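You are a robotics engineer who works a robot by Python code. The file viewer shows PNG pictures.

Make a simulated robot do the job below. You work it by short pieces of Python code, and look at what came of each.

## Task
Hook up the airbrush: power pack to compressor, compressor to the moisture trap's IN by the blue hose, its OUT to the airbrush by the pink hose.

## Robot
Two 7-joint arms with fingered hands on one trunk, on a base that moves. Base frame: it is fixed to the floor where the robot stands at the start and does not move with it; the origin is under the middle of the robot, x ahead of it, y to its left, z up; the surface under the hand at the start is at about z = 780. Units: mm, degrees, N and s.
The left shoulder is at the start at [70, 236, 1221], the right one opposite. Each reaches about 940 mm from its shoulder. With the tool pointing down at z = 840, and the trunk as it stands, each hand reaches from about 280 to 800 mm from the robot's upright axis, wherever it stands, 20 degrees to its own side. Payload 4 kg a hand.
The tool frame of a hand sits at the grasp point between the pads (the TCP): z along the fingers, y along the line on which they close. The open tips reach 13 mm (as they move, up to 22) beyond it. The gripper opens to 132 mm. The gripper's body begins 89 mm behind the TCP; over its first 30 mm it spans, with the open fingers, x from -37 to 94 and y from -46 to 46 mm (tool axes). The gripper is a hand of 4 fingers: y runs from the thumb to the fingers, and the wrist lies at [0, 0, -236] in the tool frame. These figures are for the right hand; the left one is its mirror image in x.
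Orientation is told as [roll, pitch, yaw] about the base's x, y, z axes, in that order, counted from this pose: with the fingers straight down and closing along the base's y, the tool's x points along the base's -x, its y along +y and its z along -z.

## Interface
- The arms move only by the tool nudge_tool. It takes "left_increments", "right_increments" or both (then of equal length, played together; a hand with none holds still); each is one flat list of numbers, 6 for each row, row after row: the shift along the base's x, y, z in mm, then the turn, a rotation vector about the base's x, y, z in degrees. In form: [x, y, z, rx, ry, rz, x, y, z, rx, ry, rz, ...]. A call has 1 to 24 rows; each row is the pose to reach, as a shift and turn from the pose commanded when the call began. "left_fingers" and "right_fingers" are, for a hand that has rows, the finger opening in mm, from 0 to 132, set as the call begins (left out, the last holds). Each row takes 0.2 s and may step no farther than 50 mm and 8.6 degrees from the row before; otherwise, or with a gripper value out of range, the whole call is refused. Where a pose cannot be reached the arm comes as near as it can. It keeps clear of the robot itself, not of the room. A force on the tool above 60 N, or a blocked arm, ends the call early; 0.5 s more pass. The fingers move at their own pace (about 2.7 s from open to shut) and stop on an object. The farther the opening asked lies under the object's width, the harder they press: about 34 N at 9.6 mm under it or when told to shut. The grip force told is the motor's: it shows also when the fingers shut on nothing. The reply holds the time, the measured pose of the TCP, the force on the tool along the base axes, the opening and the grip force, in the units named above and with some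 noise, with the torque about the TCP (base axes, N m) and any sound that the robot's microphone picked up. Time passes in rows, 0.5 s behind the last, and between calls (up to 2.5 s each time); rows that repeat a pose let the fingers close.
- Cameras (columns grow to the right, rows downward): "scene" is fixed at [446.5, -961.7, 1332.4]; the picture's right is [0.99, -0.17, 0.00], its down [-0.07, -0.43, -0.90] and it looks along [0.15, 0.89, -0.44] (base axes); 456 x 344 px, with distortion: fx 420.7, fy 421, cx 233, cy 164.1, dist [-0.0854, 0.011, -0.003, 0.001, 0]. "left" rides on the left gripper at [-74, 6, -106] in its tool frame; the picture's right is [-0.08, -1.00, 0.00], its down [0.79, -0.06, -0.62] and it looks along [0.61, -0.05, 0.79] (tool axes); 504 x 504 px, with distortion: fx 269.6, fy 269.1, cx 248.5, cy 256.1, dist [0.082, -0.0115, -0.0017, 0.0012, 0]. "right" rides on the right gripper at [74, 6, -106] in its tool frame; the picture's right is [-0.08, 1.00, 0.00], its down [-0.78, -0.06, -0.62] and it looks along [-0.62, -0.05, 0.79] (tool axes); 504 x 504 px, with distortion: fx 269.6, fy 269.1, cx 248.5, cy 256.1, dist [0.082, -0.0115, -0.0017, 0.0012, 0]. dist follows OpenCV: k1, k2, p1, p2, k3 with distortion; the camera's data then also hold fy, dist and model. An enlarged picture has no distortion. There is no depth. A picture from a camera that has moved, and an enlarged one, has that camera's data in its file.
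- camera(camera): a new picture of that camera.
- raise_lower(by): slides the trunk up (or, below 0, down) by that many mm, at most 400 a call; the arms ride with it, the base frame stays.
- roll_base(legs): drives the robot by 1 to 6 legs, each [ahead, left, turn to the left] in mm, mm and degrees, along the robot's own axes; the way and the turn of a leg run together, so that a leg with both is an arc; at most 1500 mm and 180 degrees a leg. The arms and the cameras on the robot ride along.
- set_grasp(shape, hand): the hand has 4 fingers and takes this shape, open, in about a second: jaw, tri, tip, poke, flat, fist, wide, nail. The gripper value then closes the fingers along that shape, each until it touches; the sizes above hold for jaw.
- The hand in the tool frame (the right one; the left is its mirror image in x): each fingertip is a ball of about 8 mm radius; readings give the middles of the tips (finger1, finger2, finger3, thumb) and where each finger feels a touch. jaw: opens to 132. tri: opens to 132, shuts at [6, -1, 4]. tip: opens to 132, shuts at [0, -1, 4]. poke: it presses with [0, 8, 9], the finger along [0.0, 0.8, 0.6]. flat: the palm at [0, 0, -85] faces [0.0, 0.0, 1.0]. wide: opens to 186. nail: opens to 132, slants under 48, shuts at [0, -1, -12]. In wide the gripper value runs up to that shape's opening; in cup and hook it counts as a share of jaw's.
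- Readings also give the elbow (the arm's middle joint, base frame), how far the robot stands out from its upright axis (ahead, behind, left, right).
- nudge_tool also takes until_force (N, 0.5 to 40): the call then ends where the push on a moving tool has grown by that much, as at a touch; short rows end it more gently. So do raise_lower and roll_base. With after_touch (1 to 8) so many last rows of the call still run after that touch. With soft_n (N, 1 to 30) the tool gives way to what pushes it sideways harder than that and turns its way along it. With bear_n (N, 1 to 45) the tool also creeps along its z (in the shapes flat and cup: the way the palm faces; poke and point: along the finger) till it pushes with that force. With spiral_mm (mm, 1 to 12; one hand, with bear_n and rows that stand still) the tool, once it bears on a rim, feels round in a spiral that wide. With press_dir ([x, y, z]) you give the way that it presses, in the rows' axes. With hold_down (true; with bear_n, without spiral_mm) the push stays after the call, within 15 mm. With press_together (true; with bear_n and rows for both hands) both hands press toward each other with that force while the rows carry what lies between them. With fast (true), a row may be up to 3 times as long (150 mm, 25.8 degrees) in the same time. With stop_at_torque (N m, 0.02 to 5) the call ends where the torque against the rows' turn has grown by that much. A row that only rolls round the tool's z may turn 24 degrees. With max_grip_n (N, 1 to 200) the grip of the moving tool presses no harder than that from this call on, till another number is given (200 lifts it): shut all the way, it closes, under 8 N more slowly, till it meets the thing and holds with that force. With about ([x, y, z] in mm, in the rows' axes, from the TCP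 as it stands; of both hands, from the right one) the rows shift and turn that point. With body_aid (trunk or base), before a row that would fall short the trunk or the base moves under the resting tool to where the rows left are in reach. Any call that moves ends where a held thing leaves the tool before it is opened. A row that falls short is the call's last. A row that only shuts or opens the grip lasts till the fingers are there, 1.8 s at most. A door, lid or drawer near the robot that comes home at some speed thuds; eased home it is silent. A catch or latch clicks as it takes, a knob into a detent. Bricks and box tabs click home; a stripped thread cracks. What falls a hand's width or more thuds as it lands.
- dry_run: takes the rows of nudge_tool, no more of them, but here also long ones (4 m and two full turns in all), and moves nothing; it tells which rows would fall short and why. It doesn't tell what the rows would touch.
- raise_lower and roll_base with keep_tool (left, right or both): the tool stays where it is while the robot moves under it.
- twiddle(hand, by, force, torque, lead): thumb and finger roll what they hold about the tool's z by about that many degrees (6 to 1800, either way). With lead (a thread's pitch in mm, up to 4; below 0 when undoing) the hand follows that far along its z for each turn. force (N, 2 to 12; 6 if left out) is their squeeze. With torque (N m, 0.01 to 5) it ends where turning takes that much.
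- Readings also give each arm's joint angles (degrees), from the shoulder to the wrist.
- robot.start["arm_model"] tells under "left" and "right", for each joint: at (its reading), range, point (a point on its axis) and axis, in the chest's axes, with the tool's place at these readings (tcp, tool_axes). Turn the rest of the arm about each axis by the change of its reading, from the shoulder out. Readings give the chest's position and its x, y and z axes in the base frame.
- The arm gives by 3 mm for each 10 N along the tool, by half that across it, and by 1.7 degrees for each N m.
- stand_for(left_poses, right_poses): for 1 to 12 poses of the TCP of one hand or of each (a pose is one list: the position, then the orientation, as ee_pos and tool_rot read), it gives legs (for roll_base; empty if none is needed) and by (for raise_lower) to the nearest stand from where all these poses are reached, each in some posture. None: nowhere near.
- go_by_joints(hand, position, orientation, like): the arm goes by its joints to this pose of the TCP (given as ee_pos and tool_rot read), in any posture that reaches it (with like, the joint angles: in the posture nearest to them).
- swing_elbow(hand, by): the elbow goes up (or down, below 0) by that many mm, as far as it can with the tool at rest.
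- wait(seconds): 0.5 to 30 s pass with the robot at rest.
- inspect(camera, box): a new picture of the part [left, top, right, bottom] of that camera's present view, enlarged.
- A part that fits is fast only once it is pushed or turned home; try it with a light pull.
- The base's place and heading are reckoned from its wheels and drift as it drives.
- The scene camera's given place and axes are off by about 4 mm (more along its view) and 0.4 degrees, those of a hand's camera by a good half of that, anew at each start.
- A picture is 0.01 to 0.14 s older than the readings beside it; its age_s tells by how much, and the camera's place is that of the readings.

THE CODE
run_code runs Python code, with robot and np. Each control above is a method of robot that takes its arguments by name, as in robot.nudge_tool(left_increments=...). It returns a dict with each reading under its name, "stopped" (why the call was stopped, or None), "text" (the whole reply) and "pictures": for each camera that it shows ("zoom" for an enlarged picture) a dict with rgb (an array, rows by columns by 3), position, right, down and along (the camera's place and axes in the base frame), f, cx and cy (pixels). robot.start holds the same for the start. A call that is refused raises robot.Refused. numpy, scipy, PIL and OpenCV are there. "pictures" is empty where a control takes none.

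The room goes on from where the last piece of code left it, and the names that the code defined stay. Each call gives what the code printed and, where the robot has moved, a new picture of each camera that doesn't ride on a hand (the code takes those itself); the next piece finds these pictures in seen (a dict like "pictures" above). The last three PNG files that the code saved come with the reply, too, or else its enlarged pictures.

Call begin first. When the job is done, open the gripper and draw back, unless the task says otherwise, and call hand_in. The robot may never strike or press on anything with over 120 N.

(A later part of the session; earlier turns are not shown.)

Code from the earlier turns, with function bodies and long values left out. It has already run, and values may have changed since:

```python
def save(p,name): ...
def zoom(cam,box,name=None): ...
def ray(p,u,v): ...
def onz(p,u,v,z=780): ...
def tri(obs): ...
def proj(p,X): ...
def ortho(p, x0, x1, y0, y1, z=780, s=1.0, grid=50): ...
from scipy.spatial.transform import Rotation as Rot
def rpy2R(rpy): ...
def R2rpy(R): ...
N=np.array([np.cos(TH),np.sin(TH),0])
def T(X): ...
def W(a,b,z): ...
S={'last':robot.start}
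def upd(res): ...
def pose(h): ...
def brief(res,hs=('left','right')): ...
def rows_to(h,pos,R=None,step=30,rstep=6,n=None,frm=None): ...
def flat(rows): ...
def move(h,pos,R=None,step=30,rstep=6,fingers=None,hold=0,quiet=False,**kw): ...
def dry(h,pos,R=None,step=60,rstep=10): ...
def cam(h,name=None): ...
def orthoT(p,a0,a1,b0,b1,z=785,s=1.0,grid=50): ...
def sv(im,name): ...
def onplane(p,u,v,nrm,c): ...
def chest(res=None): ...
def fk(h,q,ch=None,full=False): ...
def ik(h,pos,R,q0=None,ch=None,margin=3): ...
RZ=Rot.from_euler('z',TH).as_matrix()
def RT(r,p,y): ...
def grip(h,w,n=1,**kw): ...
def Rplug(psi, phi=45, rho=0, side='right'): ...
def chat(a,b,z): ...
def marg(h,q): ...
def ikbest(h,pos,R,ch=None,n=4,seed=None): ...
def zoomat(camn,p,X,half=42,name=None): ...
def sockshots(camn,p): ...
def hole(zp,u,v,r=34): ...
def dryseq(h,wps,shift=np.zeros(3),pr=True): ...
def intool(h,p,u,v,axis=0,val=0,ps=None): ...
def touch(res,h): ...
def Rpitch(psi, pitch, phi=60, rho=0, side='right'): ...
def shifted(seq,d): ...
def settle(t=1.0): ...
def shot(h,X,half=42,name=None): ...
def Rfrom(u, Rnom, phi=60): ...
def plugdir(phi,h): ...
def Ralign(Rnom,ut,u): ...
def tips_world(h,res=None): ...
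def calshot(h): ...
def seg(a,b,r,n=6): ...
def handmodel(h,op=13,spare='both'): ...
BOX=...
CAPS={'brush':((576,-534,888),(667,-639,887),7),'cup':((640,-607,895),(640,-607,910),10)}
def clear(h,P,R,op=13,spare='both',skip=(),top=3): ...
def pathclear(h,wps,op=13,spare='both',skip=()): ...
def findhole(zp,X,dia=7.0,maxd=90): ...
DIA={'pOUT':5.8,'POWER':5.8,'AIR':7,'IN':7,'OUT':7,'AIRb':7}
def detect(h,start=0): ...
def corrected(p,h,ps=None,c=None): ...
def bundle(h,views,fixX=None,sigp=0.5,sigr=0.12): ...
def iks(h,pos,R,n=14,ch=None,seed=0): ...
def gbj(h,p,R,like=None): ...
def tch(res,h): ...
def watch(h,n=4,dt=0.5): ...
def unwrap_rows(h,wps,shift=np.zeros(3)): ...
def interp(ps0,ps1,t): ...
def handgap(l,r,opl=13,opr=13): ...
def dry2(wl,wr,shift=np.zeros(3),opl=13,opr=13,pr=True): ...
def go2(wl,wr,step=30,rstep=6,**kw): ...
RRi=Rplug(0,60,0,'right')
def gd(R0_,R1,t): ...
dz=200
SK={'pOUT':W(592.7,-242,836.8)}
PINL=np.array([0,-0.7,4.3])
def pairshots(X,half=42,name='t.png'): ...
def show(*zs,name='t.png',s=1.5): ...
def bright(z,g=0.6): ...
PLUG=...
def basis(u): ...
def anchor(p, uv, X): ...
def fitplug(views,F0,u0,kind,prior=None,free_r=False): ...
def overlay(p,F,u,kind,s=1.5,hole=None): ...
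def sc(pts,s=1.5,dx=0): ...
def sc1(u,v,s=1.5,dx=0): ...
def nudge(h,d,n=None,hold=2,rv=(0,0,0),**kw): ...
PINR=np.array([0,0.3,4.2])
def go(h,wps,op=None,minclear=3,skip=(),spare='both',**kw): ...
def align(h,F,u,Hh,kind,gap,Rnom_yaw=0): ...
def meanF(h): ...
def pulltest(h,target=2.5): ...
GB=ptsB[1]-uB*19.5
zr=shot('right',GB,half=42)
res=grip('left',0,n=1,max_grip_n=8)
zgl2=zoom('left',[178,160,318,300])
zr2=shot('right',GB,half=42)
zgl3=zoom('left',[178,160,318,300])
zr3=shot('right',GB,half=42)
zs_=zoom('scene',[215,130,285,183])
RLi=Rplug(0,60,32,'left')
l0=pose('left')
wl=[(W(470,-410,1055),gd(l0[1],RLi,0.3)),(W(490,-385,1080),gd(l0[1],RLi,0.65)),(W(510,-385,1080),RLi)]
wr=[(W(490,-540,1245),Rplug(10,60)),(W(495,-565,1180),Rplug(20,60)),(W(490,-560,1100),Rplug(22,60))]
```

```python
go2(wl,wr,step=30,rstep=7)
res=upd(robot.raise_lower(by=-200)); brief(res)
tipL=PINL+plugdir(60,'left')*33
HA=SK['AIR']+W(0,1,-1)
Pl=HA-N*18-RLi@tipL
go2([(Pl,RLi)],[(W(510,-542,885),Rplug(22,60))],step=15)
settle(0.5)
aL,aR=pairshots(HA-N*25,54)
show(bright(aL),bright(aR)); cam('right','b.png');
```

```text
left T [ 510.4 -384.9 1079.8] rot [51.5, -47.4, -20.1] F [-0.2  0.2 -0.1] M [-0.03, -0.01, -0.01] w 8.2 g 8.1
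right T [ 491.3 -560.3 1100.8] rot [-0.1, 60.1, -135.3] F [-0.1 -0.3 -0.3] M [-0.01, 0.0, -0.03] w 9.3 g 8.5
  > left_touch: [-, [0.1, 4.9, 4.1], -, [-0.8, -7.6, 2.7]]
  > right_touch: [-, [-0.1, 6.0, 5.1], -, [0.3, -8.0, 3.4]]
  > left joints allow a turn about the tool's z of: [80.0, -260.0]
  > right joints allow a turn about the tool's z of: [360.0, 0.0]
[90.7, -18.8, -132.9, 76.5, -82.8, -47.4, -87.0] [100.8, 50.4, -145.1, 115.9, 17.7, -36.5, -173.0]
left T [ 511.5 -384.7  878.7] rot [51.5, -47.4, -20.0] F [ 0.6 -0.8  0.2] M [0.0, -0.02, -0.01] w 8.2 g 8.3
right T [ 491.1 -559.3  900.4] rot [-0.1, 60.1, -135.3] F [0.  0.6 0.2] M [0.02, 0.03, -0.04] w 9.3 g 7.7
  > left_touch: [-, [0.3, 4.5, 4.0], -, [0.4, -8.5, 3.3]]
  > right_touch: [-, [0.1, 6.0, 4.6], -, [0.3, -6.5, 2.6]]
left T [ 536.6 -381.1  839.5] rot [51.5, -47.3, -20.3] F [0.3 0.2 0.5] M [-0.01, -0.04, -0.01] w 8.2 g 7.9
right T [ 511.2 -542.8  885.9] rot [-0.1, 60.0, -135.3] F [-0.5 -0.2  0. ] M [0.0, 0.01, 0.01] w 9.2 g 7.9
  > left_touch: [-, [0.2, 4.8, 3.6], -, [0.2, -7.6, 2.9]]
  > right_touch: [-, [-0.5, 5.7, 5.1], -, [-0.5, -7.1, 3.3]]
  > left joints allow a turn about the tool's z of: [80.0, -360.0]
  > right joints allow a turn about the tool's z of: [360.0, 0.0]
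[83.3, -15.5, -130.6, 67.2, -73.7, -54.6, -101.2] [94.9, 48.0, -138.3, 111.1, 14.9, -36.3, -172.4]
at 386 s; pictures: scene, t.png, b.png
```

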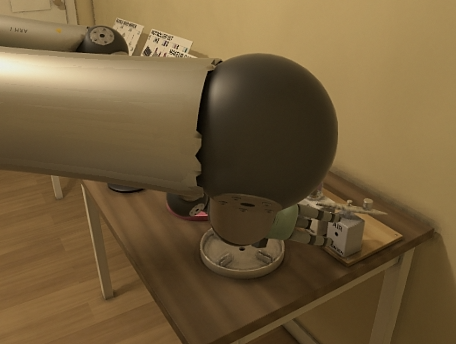

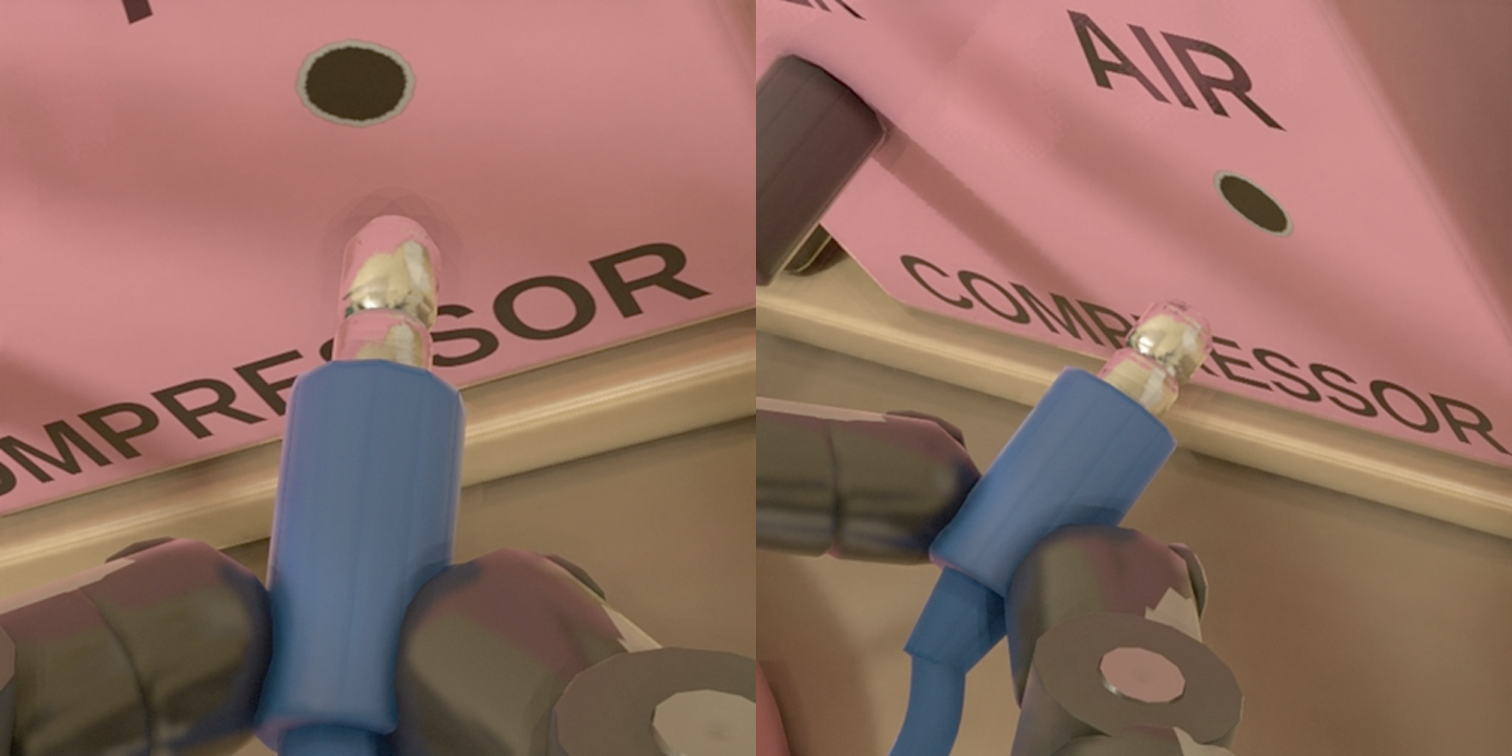

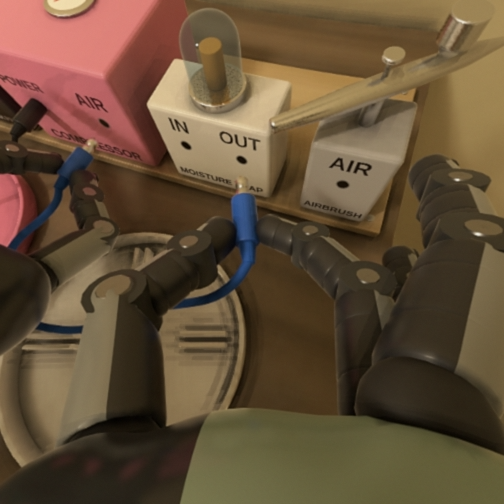

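```python
def refix(keys,z=836.3):
    p=cam('right'); out={}
    for k in keys:
        zp=zoomat('right',p,SK[k]); zp['pose']=pose('right'); zc_=corrected(zp,'right'); f=findhole(zc_,SK[k],DIA[k])
        if f: out[k]=onz(zc_,f[0],f[1],z); print(k,T(out[k]),round(f[2],2))
    return out
HN=refix(['AIR','IN','OUT','AIRb'])
pts_=np.array([T(x) for x in HN.values()]); sl=np.polyfit(pts_[:,1],pts_[:,0],1); print('face slope deg',np.degrees(sl[0]))
hl=sc1(355.5,83.5); hr=sc1(1253.5,203,dx=756); aRc=corrected(aR,'right')
Hh=onz(aRc,*hr,836.3); print(T(Hh),T(onplane(aL,*hl,N,Hh@N))); aLc=anchor(aL,hl,Hh)
PLUG['hose'].update(r=6.55,rch=5.95,lt=13.8,lb=25.5,rt=3.55,rtip=2.2)
pl=sc([('side',285,430),('side',270,560),('side',465,430),('side',452,550),('side',256,715),('tside',342,270),('tside',440,275),('tip',395,214),('front',375,360)])
pr=sc([('side',1040,403),('side',990,472),('side',935,545),('side',1168,460),('side',1130,512),('tside',1134,328),('tside',1203,358),('tip',1190,305),('front',1120,390)],dx=756)
P,R=pose('left'); u0=R@plugdir(60,'left'); F0=P+R@PINL+u0*19
F,u=fitplug([(aLc,pl),(aRc,pr)],F0,u0,'hose',free_r=True)
print('front',T(F),'nominal',T(F0),'tip-hole',T(F+u*13.8-Hh),'dir',np.round(RZ.T@u,3))
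sv(np.hstack([overlay(aLc,F,u,'hose',hole=Hh),overlay(aRc,F,u,'hose',hole=Hh)]),'t.png')
```

```text
AIR [ 592.2 -383.   836.3] 0.67
IN [ 592.3 -457.8  836.3] 0.74
OUT [ 592.3 -505.1  836.3] 0.75
AIRb [ 592.4 -582.2  836.3] 0.75
face slope deg -0.05445211225756522
[ 592.3 -383.   836.3] [ 592.3 -379.9  840. ]
res [ 0.2  0.5  0.2 -1.1 -0.9  0.1  0.6 -0.2 -0.7 -0.1 -0.5  0.2  0.2 -0.4
 -0.4 -0.5  0.6  0.2  0.7  0.6 -1.8 -0.3]
sd [0.21 0.15 0.19] [0.7 0.8] [-0.27 -0.07]
front [ 559.3 -387.4  838.8] nominal [ 559.2 -380.7  837.3] tip-hole [-19.4  -5.9   3.7] dir [ 0.99  -0.11   0.086]
at 390 s; pictures: t.png
```

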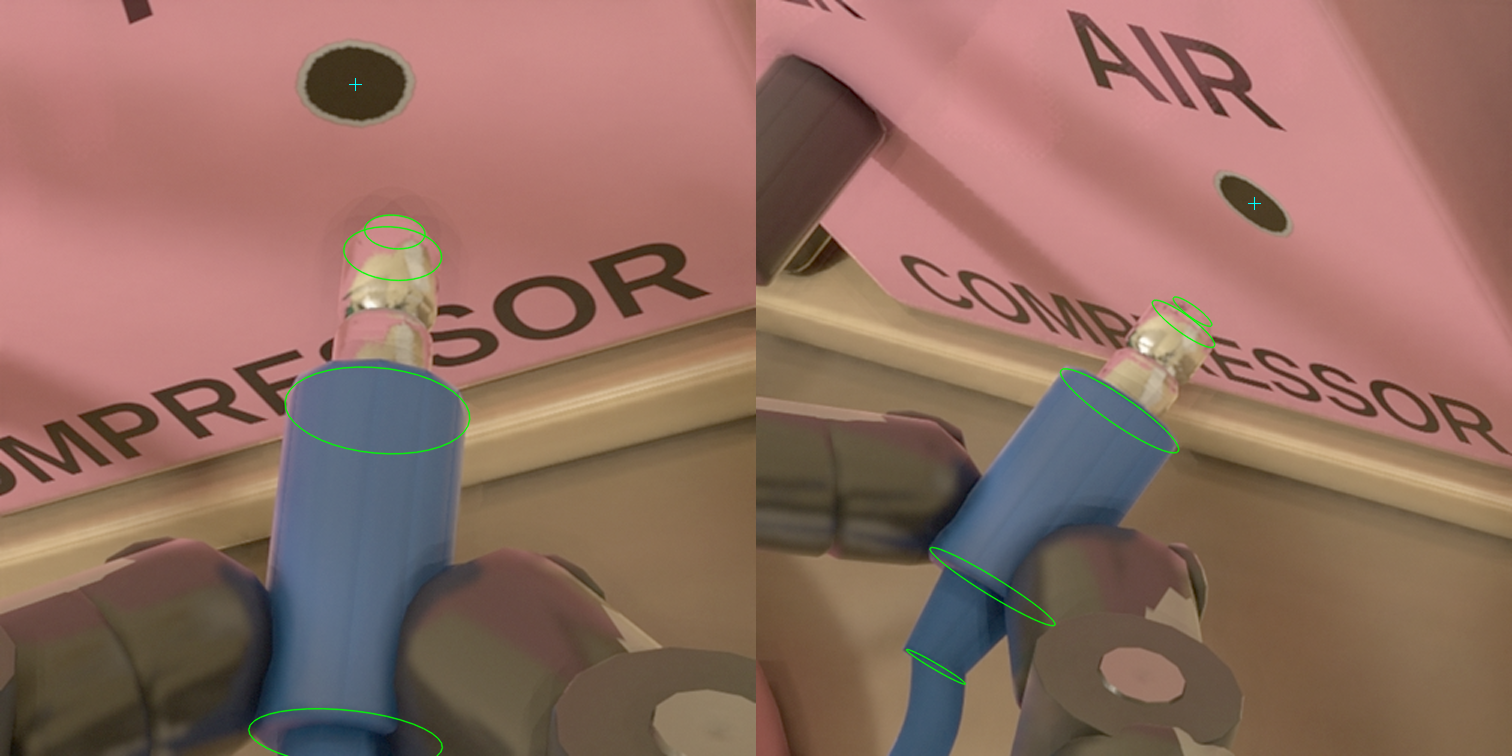

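```python
PLUG['hose'].update(r=6.3,rch=5.75,rt=3.48)
def alignpose(h,F,u,Hh,kind,gap):
    P,R=pose(h); tip=F+u*PLUG[kind]['lt']
    ax=np.cross(u,N); s=np.linalg.norm(ax); dR=Rot.from_rotvec(ax/max(s,1e-9)*np.arcsin(s)).as_matrix()
    S['inhand']=(R.T@(F-P),R.T@u)
    return (Hh-N*gap)+dR@(P-tip),dR@R
tl=alignpose('left',F,u,Hh,'hose',6)
tr=(W(515,-556,882),Rplug(22,60))
print(handgap(tl,tr),clear('left',tl[0]+N*20,tl[1]),clear('right',*tr))
if dry2([tl,(tl[0]+N*26,tl[1])],[tr,tr]):
    go2([tl],[tr],step=5,rstep=2); settle(0.5)
    aL,aR=pairshots(Hh-N*20,54)
    show(bright(aL),bright(aR))
```

```text
18.19931384027717 [('comp', 6, 36), ('plug2', 14, 20), ('cord2', 18, 20)] [('stand', 41, 36), ('brush', 47, 0), ('cup', 63, 36)]
every row is in reach
gap,dist [(18, 185), (10, 192)]
L [('white', 14, 14), ('comp', 3, 36)]
R [('stand', 41, 36), ('stand', 41, 36)]
left T [ 550.8 -379.8  839.4] rot [47.0, -43.2, -10.7] F [-0.6 -0.1  0.2] M [0.02, -0.01, 0.04] w 8.2 g 8.5
right T [ 514.1 -556.2  880.6] rot [-0.1, 60.0, -135.9] F [0.  0.  0.3] M [0.02, 0.01, 0.01] w 9.3 g 8.0
  > left_touch: [-, [-0.1, 5.1, 3.9], -, [0.6, -7.8, 3.8]]
  > right_touch: [-, [-0.2, 5.8, 4.5], -, [-0.2, -6.5, 2.4]]
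  > left joints allow a turn about the tool's z of: [70.0, -360.0]
  > right joints allow a turn about the tool's z of: [360.0, 0.0]
[79.1, -14.3, -118.9, 56.9, -75.2, -54.6, -112.8] [94.7, 49.1, -138.7, 110.1, 15.5, -34.9, -172.7]
at 395 s; pictures: scene, t.png
```

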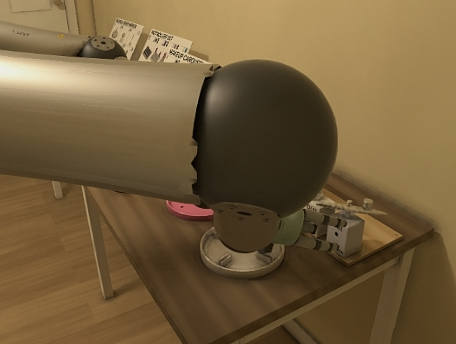

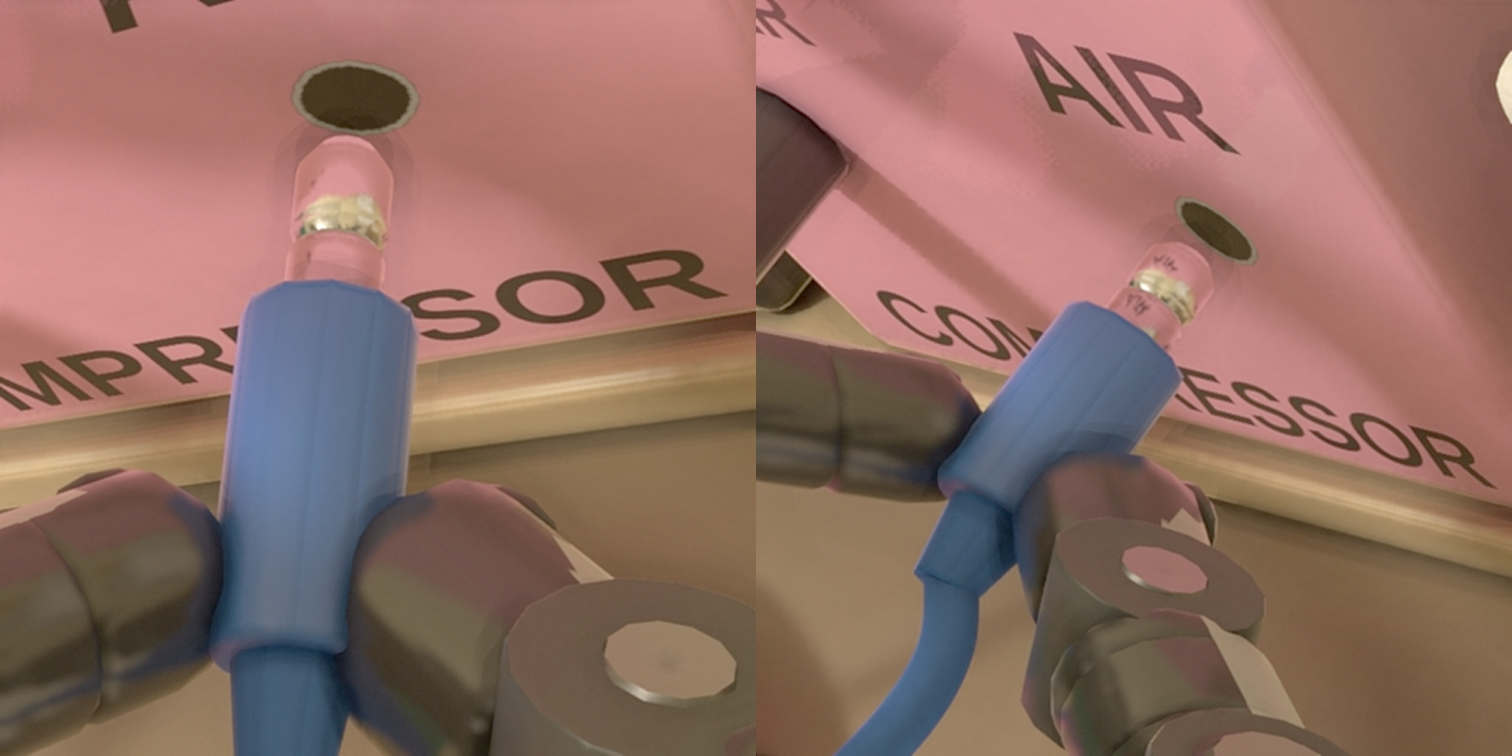

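```python
hl=sc1(355.5,98); hr=sc1(1215.5,231,dx=756); aRc=corrected(aR,'right')
Hh=onplane(aRc,*hr,N,592.3); aLc=anchor(aL,hl,Hh); print(T(Hh))
pl=sc([('side',235,350),('side',221,480),('side',416,350),('side',408,480),('side',211,640),('tside',294,190),('tside',393,195),('tip',346,135),('front',328,280)])
pr=sc([('side',1050,330),('side',1000,395),('side',945,467),('side',1172,388),('side',1140,440),('tside',1134,272),('tside',1205,302),('tip',1190,246),('front',1125,318)],dx=756)
P,R=pose('left'); u0=R@S['inhand'][1]; F0=P+R@S['inhand'][0]
F,u=fitplug([(aLc,pl),(aRc,pr)],F0,u0,'hose')
print('front',T(F),'nominal',T(F0),'tip-hole',T(F+u*13.8-Hh),'dir',np.round(RZ.T@u,3))
```

```text
[ 592.3 -380.7  834.8]
res [ 1.8  1.8 -0.1  0.9 -1.5  0.4  1.5  0.1  0.2 -0.9 -0.6 -0.4 -3.2 -0.6
 -1.2  0.8 -0.3 -0.1 -0.1 -0.1]
sd [0.21 0.15 0.18] [0.6 0.7] []
front [ 573.6 -380.9  835.6] nominal [ 573.9 -383.5  836.6] tip-hole [-4.9 -0.   0.6] dir [ 1.     0.015 -0.015]
at 395 s; pictures: none, as the robot has not moved
```

```python
res=nudge('left',(1,0,-0.3),n=1,hold=1,left_fingers=0,max_grip_n=24); touch(res,'left')
Pa=pose('left')[0]
res=nudge('left',(14,0,0.5),n=12,hold=0,until_force=5); brief(res,['left']); print('went',T(pose('left')[0]-Pa))
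aL,aR=pairshots(Hh-N*16,54)
show(bright(aL),bright(aR))
```

```text
['left_fingertips: [[-23.7, 79.8, 3.0], [-0.3, 10.6, 3.9], [22.6, 89.3, -1.3], [-0.2, -11.0, 1.7]]', 'left_touch: [-, [-1.0, 4.7, 3.9], -, [-0.5, -7.2, 2.3]]']
left T [ 564.8 -380.7  838.5] rot [47.0, -43.2, -10.7] F [-1.5  0.9  1. ] M [-0.01, -0.02, 0.03] w 8.2 g 23.7
  > left_touch: [-, [-0.2, 4.8, 3.9], -, [0.3, -8.1, 1.8]]
  > right_touch: [-, [0.3, 6.1, 4.9], -, [-0.1, -7.3, 2.8]]
  > left joints allow a turn about the tool's z of: [70.0, -360.0]
went [13.8  0.2 -0.2]
at 402 s; pictures: scene, t.png
```

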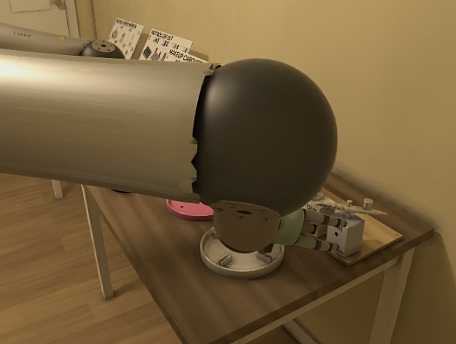

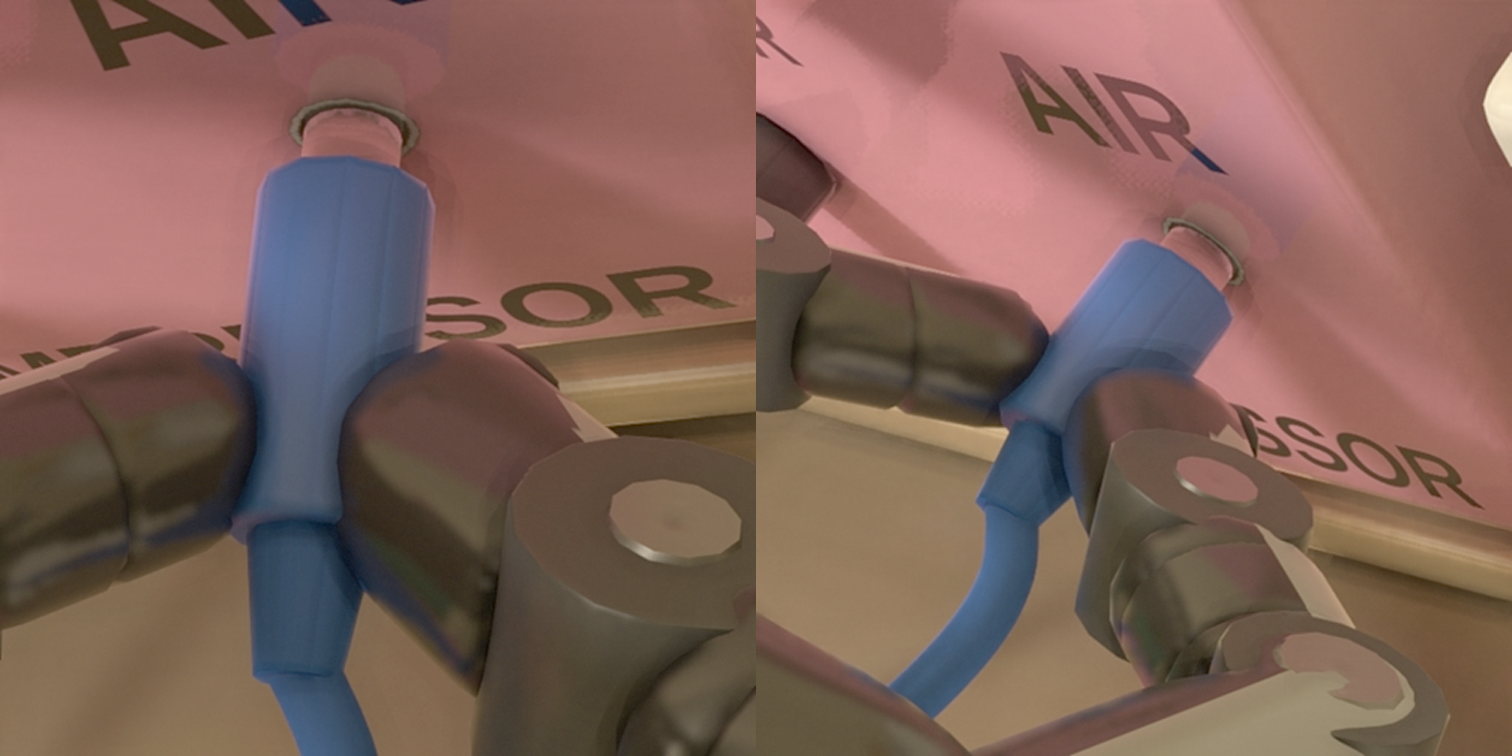

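```python
res=nudge('left',(11,0,1.8),n=9,hold=1,until_force=20); brief(res,['left']); print('went',T(pose('left')[0]-Pa))
aL,aR=pairshots(Hh-N*14,54)
show(bright(aL),bright(aR))
```

```text
left T [ 571.  -380.7  840.5] rot [46.9, -43.1, -10.6] F [-9.5  1.2  0.1] M [-0.02, -0.01, 0.11] w 8.4 g 24.0
  > left_touch: [-, [0.2, 4.9, 3.9], -, [0.8, -7.6, 1.7]]
  > right_touch: [-, [-0.4, 6.6, 5.2], -, [0.0, -7.2, 2.6]]
  > left joints allow a turn about the tool's z of: [60.0, -360.0]
  > heard: snap
went [20.   0.3  1.8]
at 406 s; pictures: scene, t.png
```

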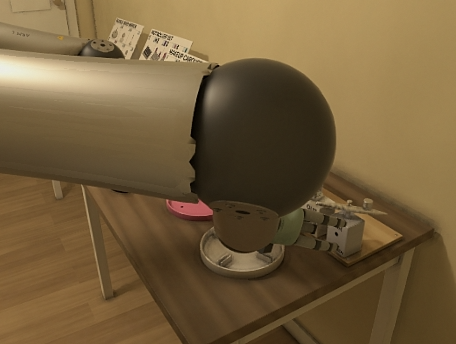

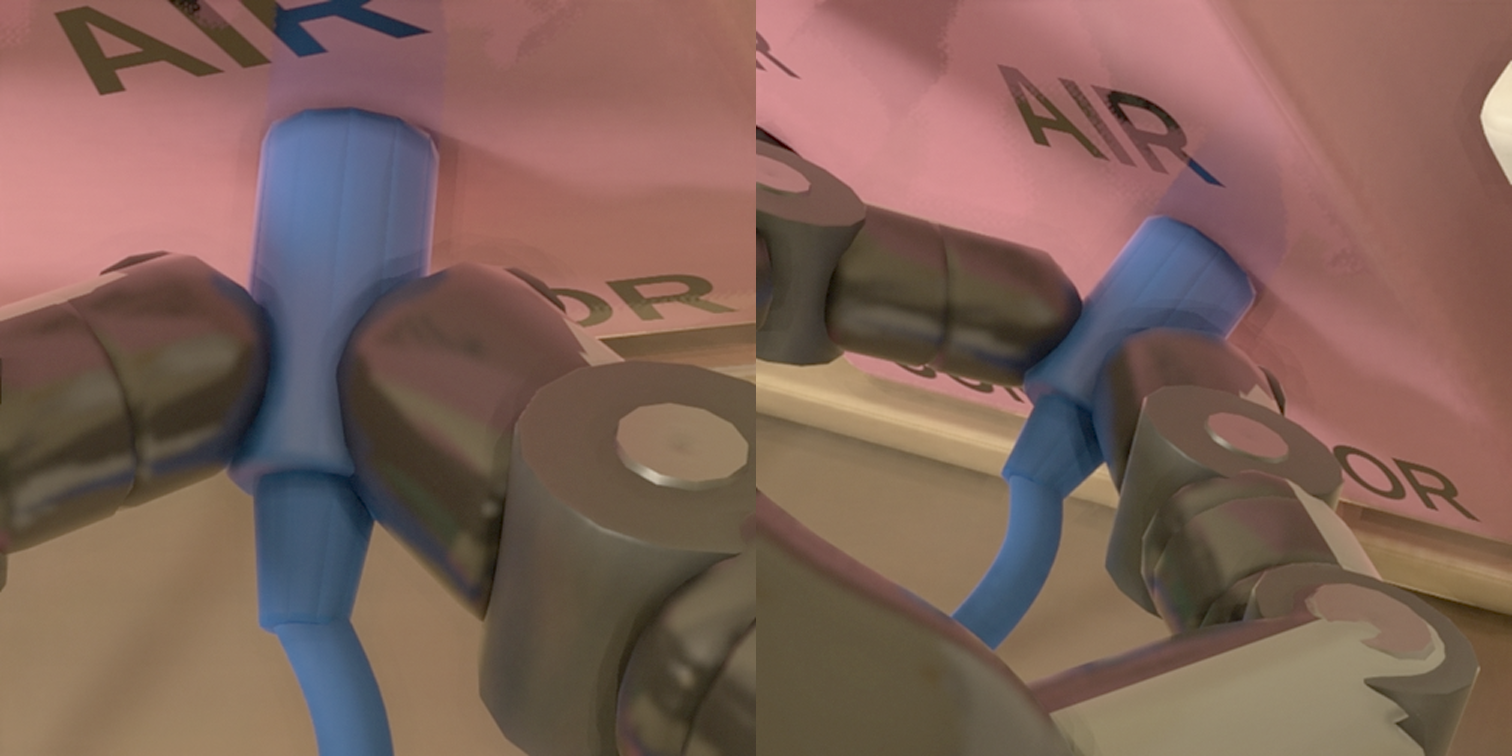

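```python
pulltest('left')
res=grip('left',24,max_grip_n=200); brief(res,['left'])
P,R=pose('left')
wl=[(P+W(-18,-14,28),R),(W(520,-370,940),R),(W(505,-330,1010),Rplug(0,55,5,'left')),(W(505,-290,1020),Rplug(-20,55,-15,'left'))]
print([round(handgap(x,pose('right'),25)) for x in wl])
go('left',wl[:2],step=20,minclear=0); go('left',wl[2:],step=25,fingers=100,op=100)
tipR=PINR+plugdir(60,'right')*33
HI=HN['IN']; Pr=HI-N*16-RRi@tipR
wr=[(W(515,-490,865),Rplug(8,60)),(Pr,RRi)]
print(pathclear('right',wr),handgap(pose('left'),(Pr,RRi),100))
go('right',wr,step=15,spare='in',minclear=0); r_=settle(0.5); print(r_['right_joint angles'])
aL=shot('left',HI-N*25,42); aR=shot('right',HI-N*25,54)
show(bright(aL,0.8),bright(aR,0.8))
```

```text
F [-1.3 -1.2 -0.3] pos [ 571.1 -379.6  840.2] []
F [ 2.4 -2.  -0.4] pos [ 570.7 -379.2  840. ] []
left T [ 571.4 -378.9  841.3] rot [47.1, -43.3, -10.7] F [-0.4  0.4 -0.3] M [-0.02, 0.01, 0.02] w 23.1 g 0.1
  > left_mean force: [0.46, -0.43, -0.55]
  > right_mean force: [0.02, -0.31, -0.26]
  > right_touch: [-, [0.4, 6.6, 4.6], -, [0.0, -6.6, 3.0]]
  > left joints allow a turn about the tool's z of: [60.0, -360.0]
[9, 57, 165, 230]
left T [ 519.1 -368.1  941.1] rot [47.0, -43.3, -10.6] F [-0.6  1.  -1.6] M [0.03, -0.04, -0.03] w 22.8 g 0.0
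  > right_touch: [-, [0.7, 6.1, 5.7], -, [-0.5, -6.8, 4.0]]
  > left joints allow a turn about the tool's z of: [60.0, -260.0]
left T [ 504.5 -290.3 1019.4] rot [-24.9, -52.2, 22.7] F [ 0.3 -0.3 -1.2] M [0.0, -0.02, 0.01] w 97.6 g 0.1
  > right_touch: [-, [0.4, 6.1, 4.7], -, [0.6, -7.2, 3.3]]
  > left joints allow a turn about the tool's z of: [40.0, -330.0]
[('brush', 30, 36), ('white', 9, 21)] 103.40592221914198
right T [ 537.9 -457.2  836.6] rot [0.3, 59.7, -157.5] F [-0.2 -1.   0.5] M [0.0, 0.0, -0.02] w 9.3 g 7.9
  > right_touch: [-, [0.2, 5.6, 4.8], -, [-0.5, -7.2, 3.9]]
  > right joints allow a turn about the tool's z of: [290.0, -80.0]
[75.2, 27.9, -114.1, 97.4, -9.1, -66.6, -150.2]
at 420 s; pictures: scene, t.png
```

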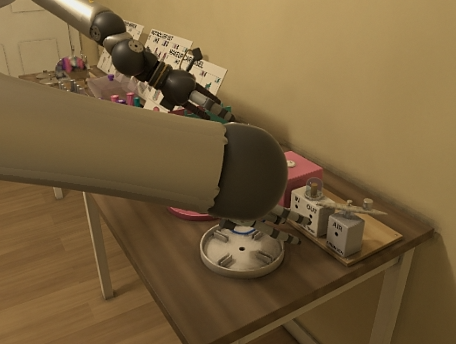

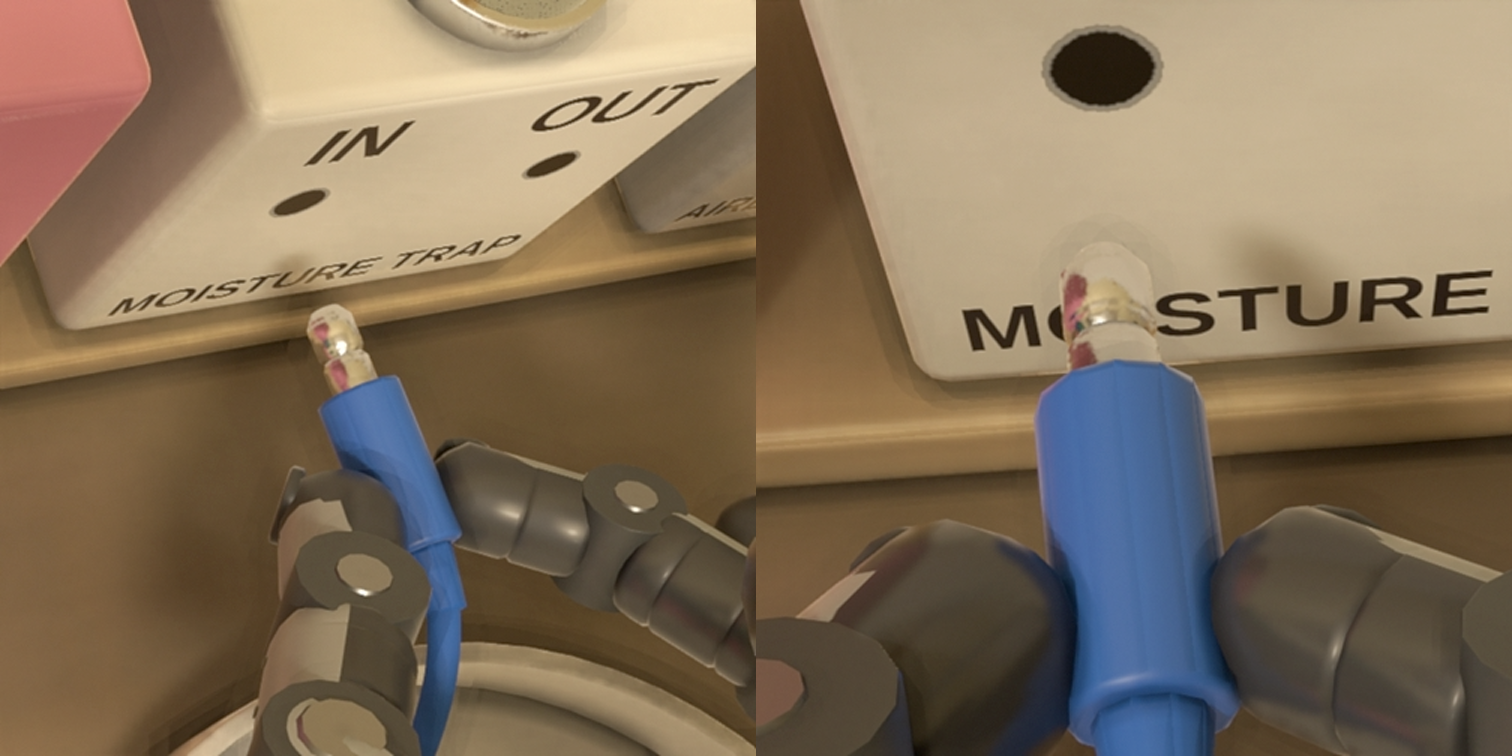

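```python
def dofit(h,hl,hr,pl,pr,F0=None,u0=None,a=592.3,ov=False):
    aRc=corrected(aR,'right'); hl=sc1(*hl); hr=sc1(*hr,dx=756)
    Hh=onplane(aRc,*hr,N,a); aLc=anchor(aL,hl,Hh); P,R=pose(h)
    if F0 is None: u0=R@plugdir(60,h); F0=P+R@(PINR if h=='right' else PINL)+u0*19
    F,u=fitplug([(aLc,sc(pl)),(aRc,sc(pr,dx=756))],F0,u0,'hose')
    print('hole',T(Hh),'front',T(F),'nominal',T(F0),'tip-hole',T(F+u*13.8-Hh),'dir',np.round(RZ.T@u,3))
    if ov: sv(np.hstack([overlay(aLc,F,u,'hose',hole=Hh),overlay(aRc,F,u,'hose',hole=Hh)]),'ov.png')
    return F,u,Hh
F,u,Hh=dofit('right',(299.5,202),(1102.5,68),
  [('side',322,418),('side',338,458),('side',405,392),('side',432,462),('side',458,525),('tside',310,338),('tside',355,326),('tip',324,307),('front',357,387)],
  [('side',1035,430),('side',1044,530),('side',1206,430),('side',1220,535),('side',1238,695),('tside',1061,295),('tside',1153,290),('tip',1105,241),('front',1118,360)],ov=True)
tr=alignpose('right',F,u,Hh,'hose',5)
print(clear('right',tr[0]+N*19,tr[1],spare='in'))
move('right',tr[0],tr[1],step=5,rstep=2,hold=4)
aL=shot('left',Hh-N*20,42); aR=shot('right',Hh-N*20,54)
show(bright(aL,0.8),bright(aR,0.8))
```

```text
res [-0.2 -0.2  0.9 -0.5 -0.2  0.2 -1.1  0.3  1.6 -0.3 -0.8 -0.5  0.1 -0.5
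 -0.   0.2 -0.6 -1.6 -0.4 -0.1]
sd [0.18 0.06 0.12] [0.3 0.6] []
hole [ 592.3 -456.2  837.8] front [ 561.5 -456.2  836. ] nominal [ 560.7 -457.5  834.5] tip-hole [-17.    0.6  -2.1] dir [ 0.999  0.051 -0.019]
[('trap', 5, 28), ('brush', 10, 29), ('stand', 13, 28)]
right T [ 550.6 -456.   837.7] rot [0.5, 60.7, -160.5] F [-0.2  0.2  0. ] M [0.03, -0.03, -0.01] w 9.3 g 7.9
  > left_mean force: [-0.11, -0.16, 0.07]
  > right_mean force: [-0.11, -0.46, 0.06]
  > right_touch: [-, [-0.2, 6.5, 4.9], -, [-0.1, -6.5, 2.8]]
  > right joints allow a turn about the tool's z of: [280.0, -90.0]
at 422 s; pictures: scene, ov.png, t.png
```

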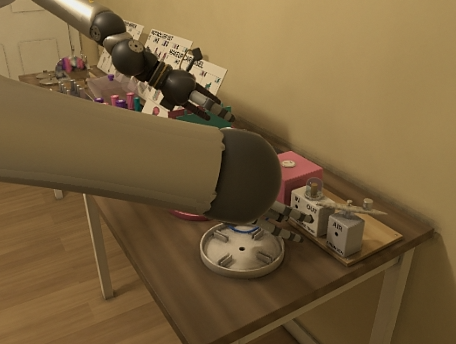

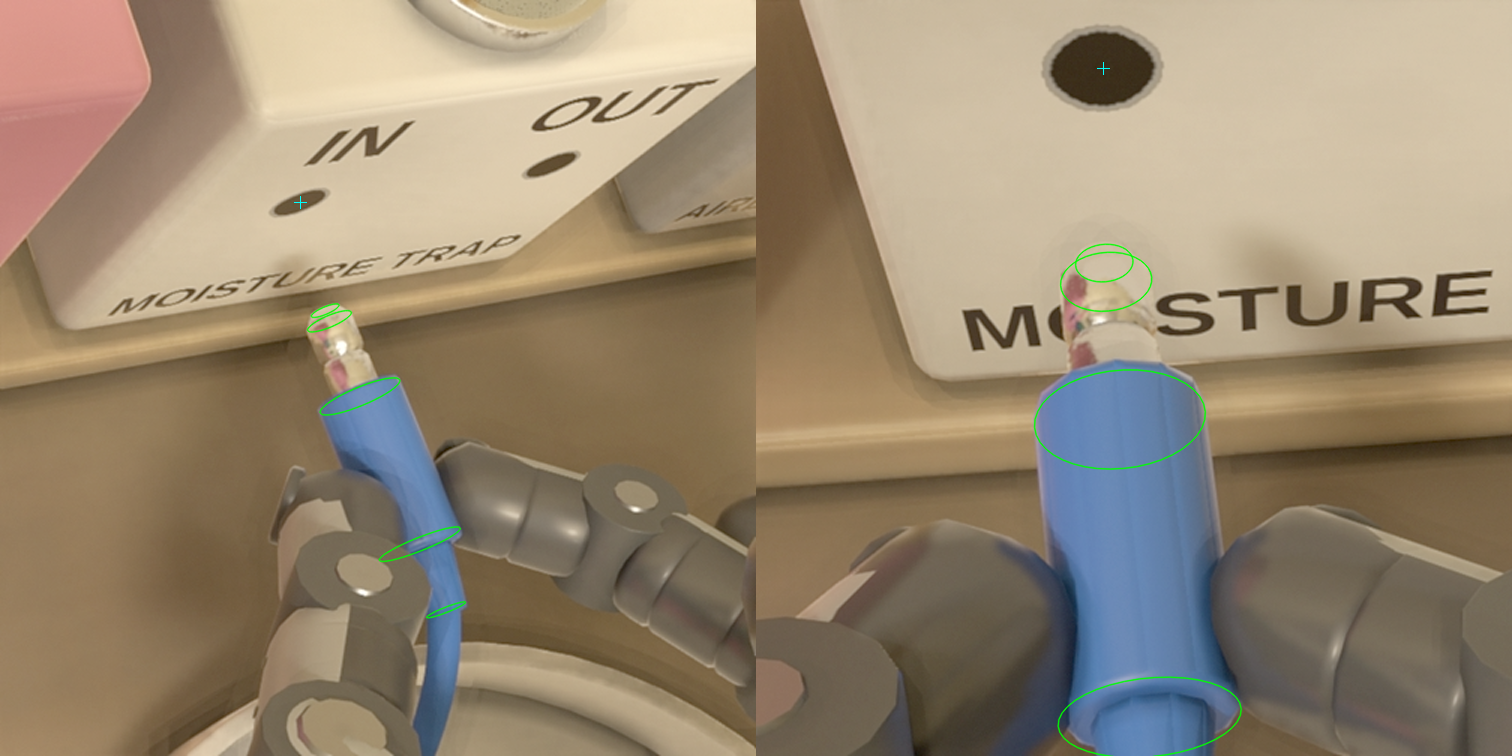

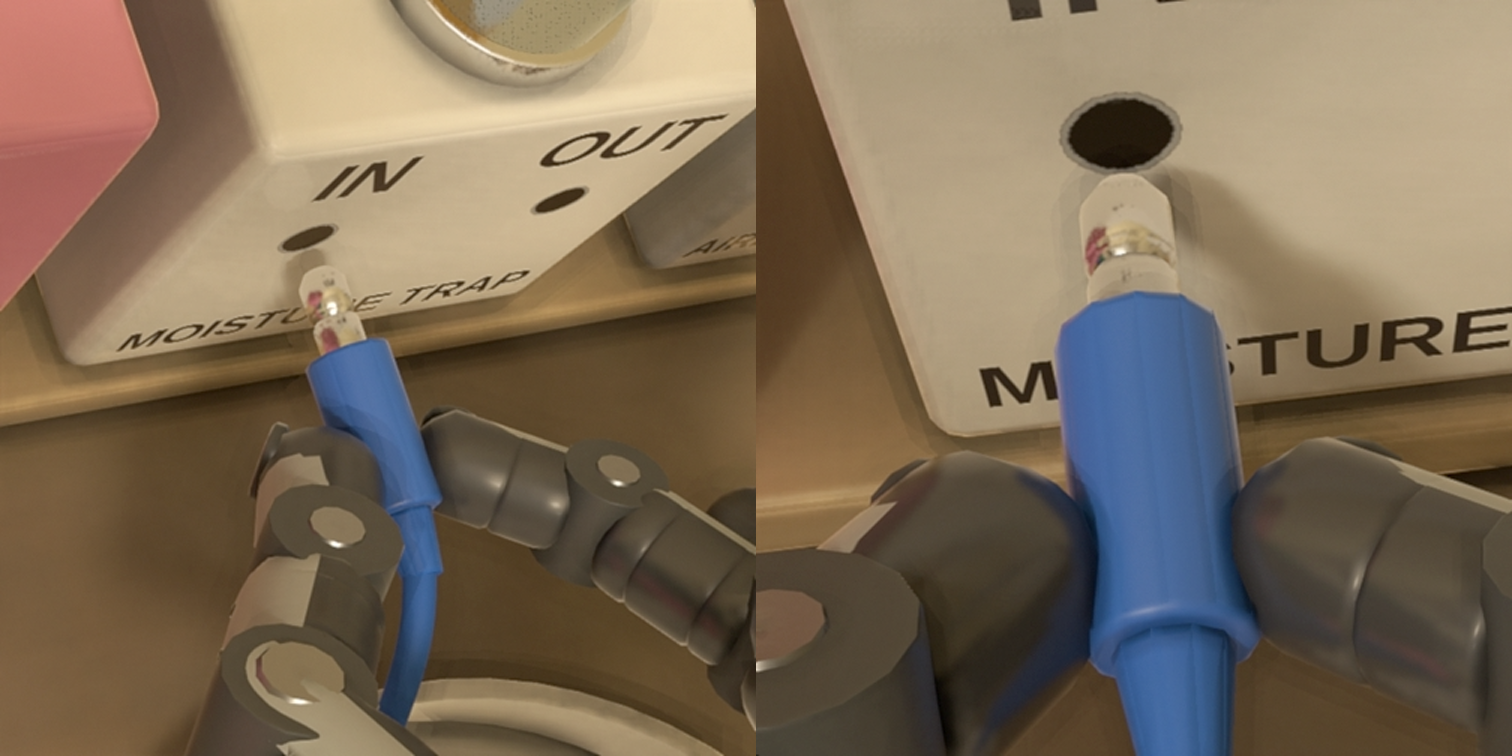

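```python
F,u,Hh=dofit('right',(307,238),(1120.5,132),
  [('side',309,378),('side',324,418),('side',392,354),('side',416,425),('side',439,487),('tside',301,297),('tside',348,286),('tip',318,266),('front',345,349)],
  [('side',1057,365),('side',1067,470),('side',1229,365),('side',1242,470),('side',1259,628),('tside',1079,220),('tside',1171,215),('tip',1122,173),('front',1140,292)])
e=T(F+u*13.8-Hh)
if abs(e[1])<2 and abs(e[2])<2:
    res=nudge('right',(1,-e[1],-e[2]+0.3),n=1,hold=1,right_fingers=0,max_grip_n=22)
    Pa=pose('right')[0]
    res=nudge('right',(14,0,0.5),n=12,hold=0,until_force=5); brief(res,['right']); print('went',T(pose('right')[0]-Pa))
    aL=shot('left',Hh-N*16,42); aR=shot('right',Hh-N*16,54)
    show(bright(aL,0.8),bright(aR,0.8))
```

```text
res [ 0.3 -0.9  0.1 -0.8  0.4  0.5  0.3 -0.9  1.6 -1.  -1.5  0.1 -0.1 -1.5
  0.5 -0.5  0.1 -0.9 -0.4 -0.1]
sd [0.18 0.06 0.12] [0.3 0.6] []
hole [ 592.3 -456.6  837.6] front [ 572.7 -456.3  837.8] nominal [ 573.2 -457.7  835.9] tip-hole [-5.8  0.3  0.2] dir [ 1.     0.003 -0.004]
STOPPED: stopped in row 12 (right hand): the force on the tool changed by as much as was asked; the commanded pose now lies on the row's line, as far along as the tool got
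right T [ 563.4 -456.4  839. ] rot [0.5, 60.7, -160.5] F [-3.3  0.4 -0.9] M [0.0, 0.04, 0.0] w 9.2 g 21.7
  > right_touch: [-, [-0.4, 6.3, 3.7], -, [-0.5, -7.1, 2.7]]
  > right joints allow a turn about the tool's z of: [270.0, -80.0]
  > stopped in row 12 (right hand): the force on the tool changed by as much as was asked; the commanded pose now lies on the row's line, as far along as the tool got
went [11.1  0.3 -0.1]
at 426 s; pictures: scene, t.png
```

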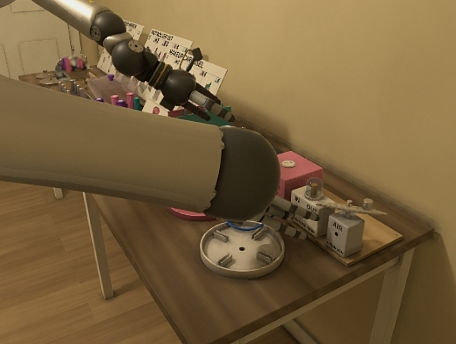

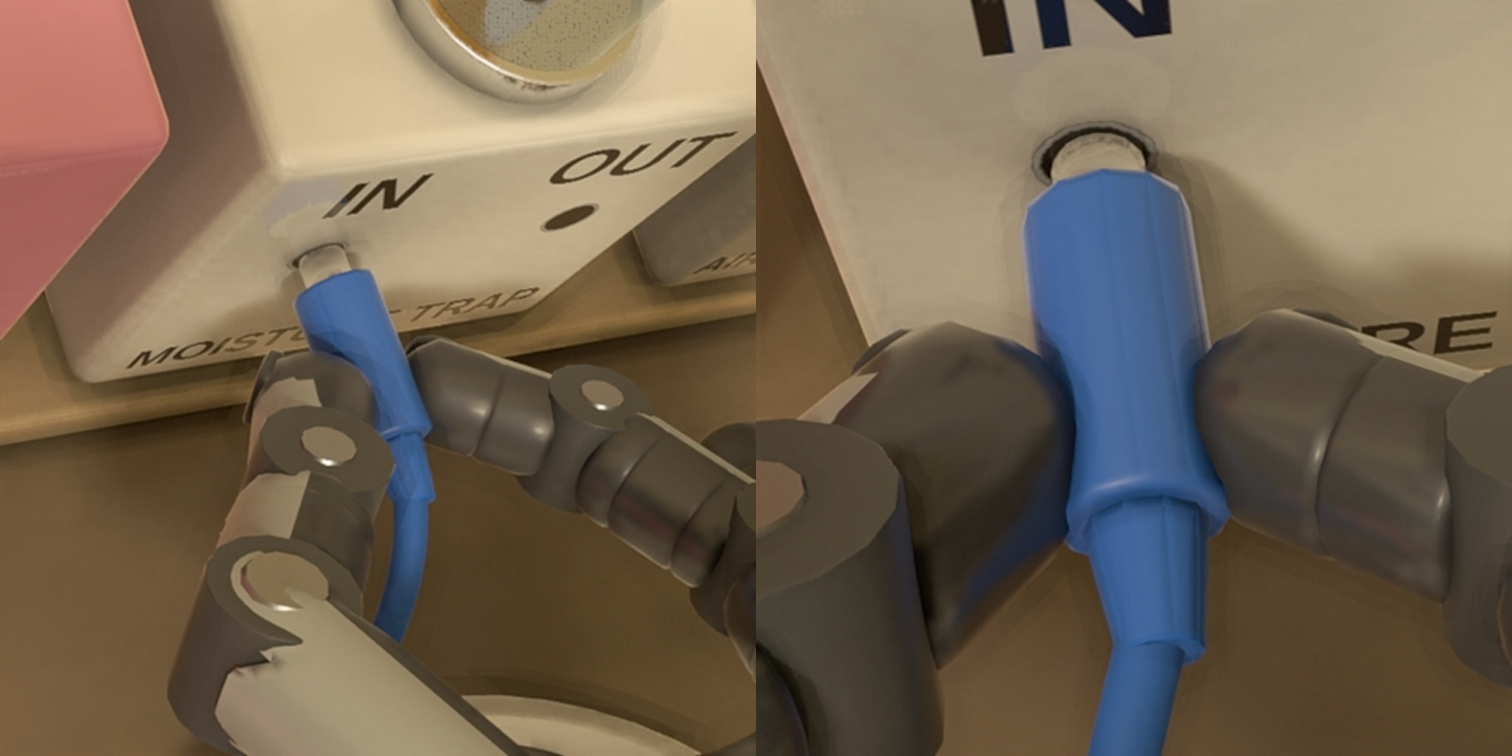

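```python
res=nudge('right',(10.5,0,1.2),n=9,hold=1,until_force=18); brief(res,['right']); print('went',T(pose('right')[0]-Pa))
aL=shot('left',Hh-N*14,42); aR=shot('right',Hh-N*14,54)
show(bright(aL,0.8),bright(aR,0.8))
```

```text
right T [ 570.2 -456.7  837.9] rot [0.7, 60.5, -160.1] F [-11.    0.3  -1.7] M [-0.03, 0.02, 0.01] w 9.7 g 22.0
  > right_touch: [-, [0.2, 4.7, 3.7], -, [0.0, -7.5, 3.7]]
  > right joints allow a turn about the tool's z of: [270.0, -80.0]
  > heard: snap
went [17.8 -0.  -1.2]
at 428 s; pictures: scene, t.png
```

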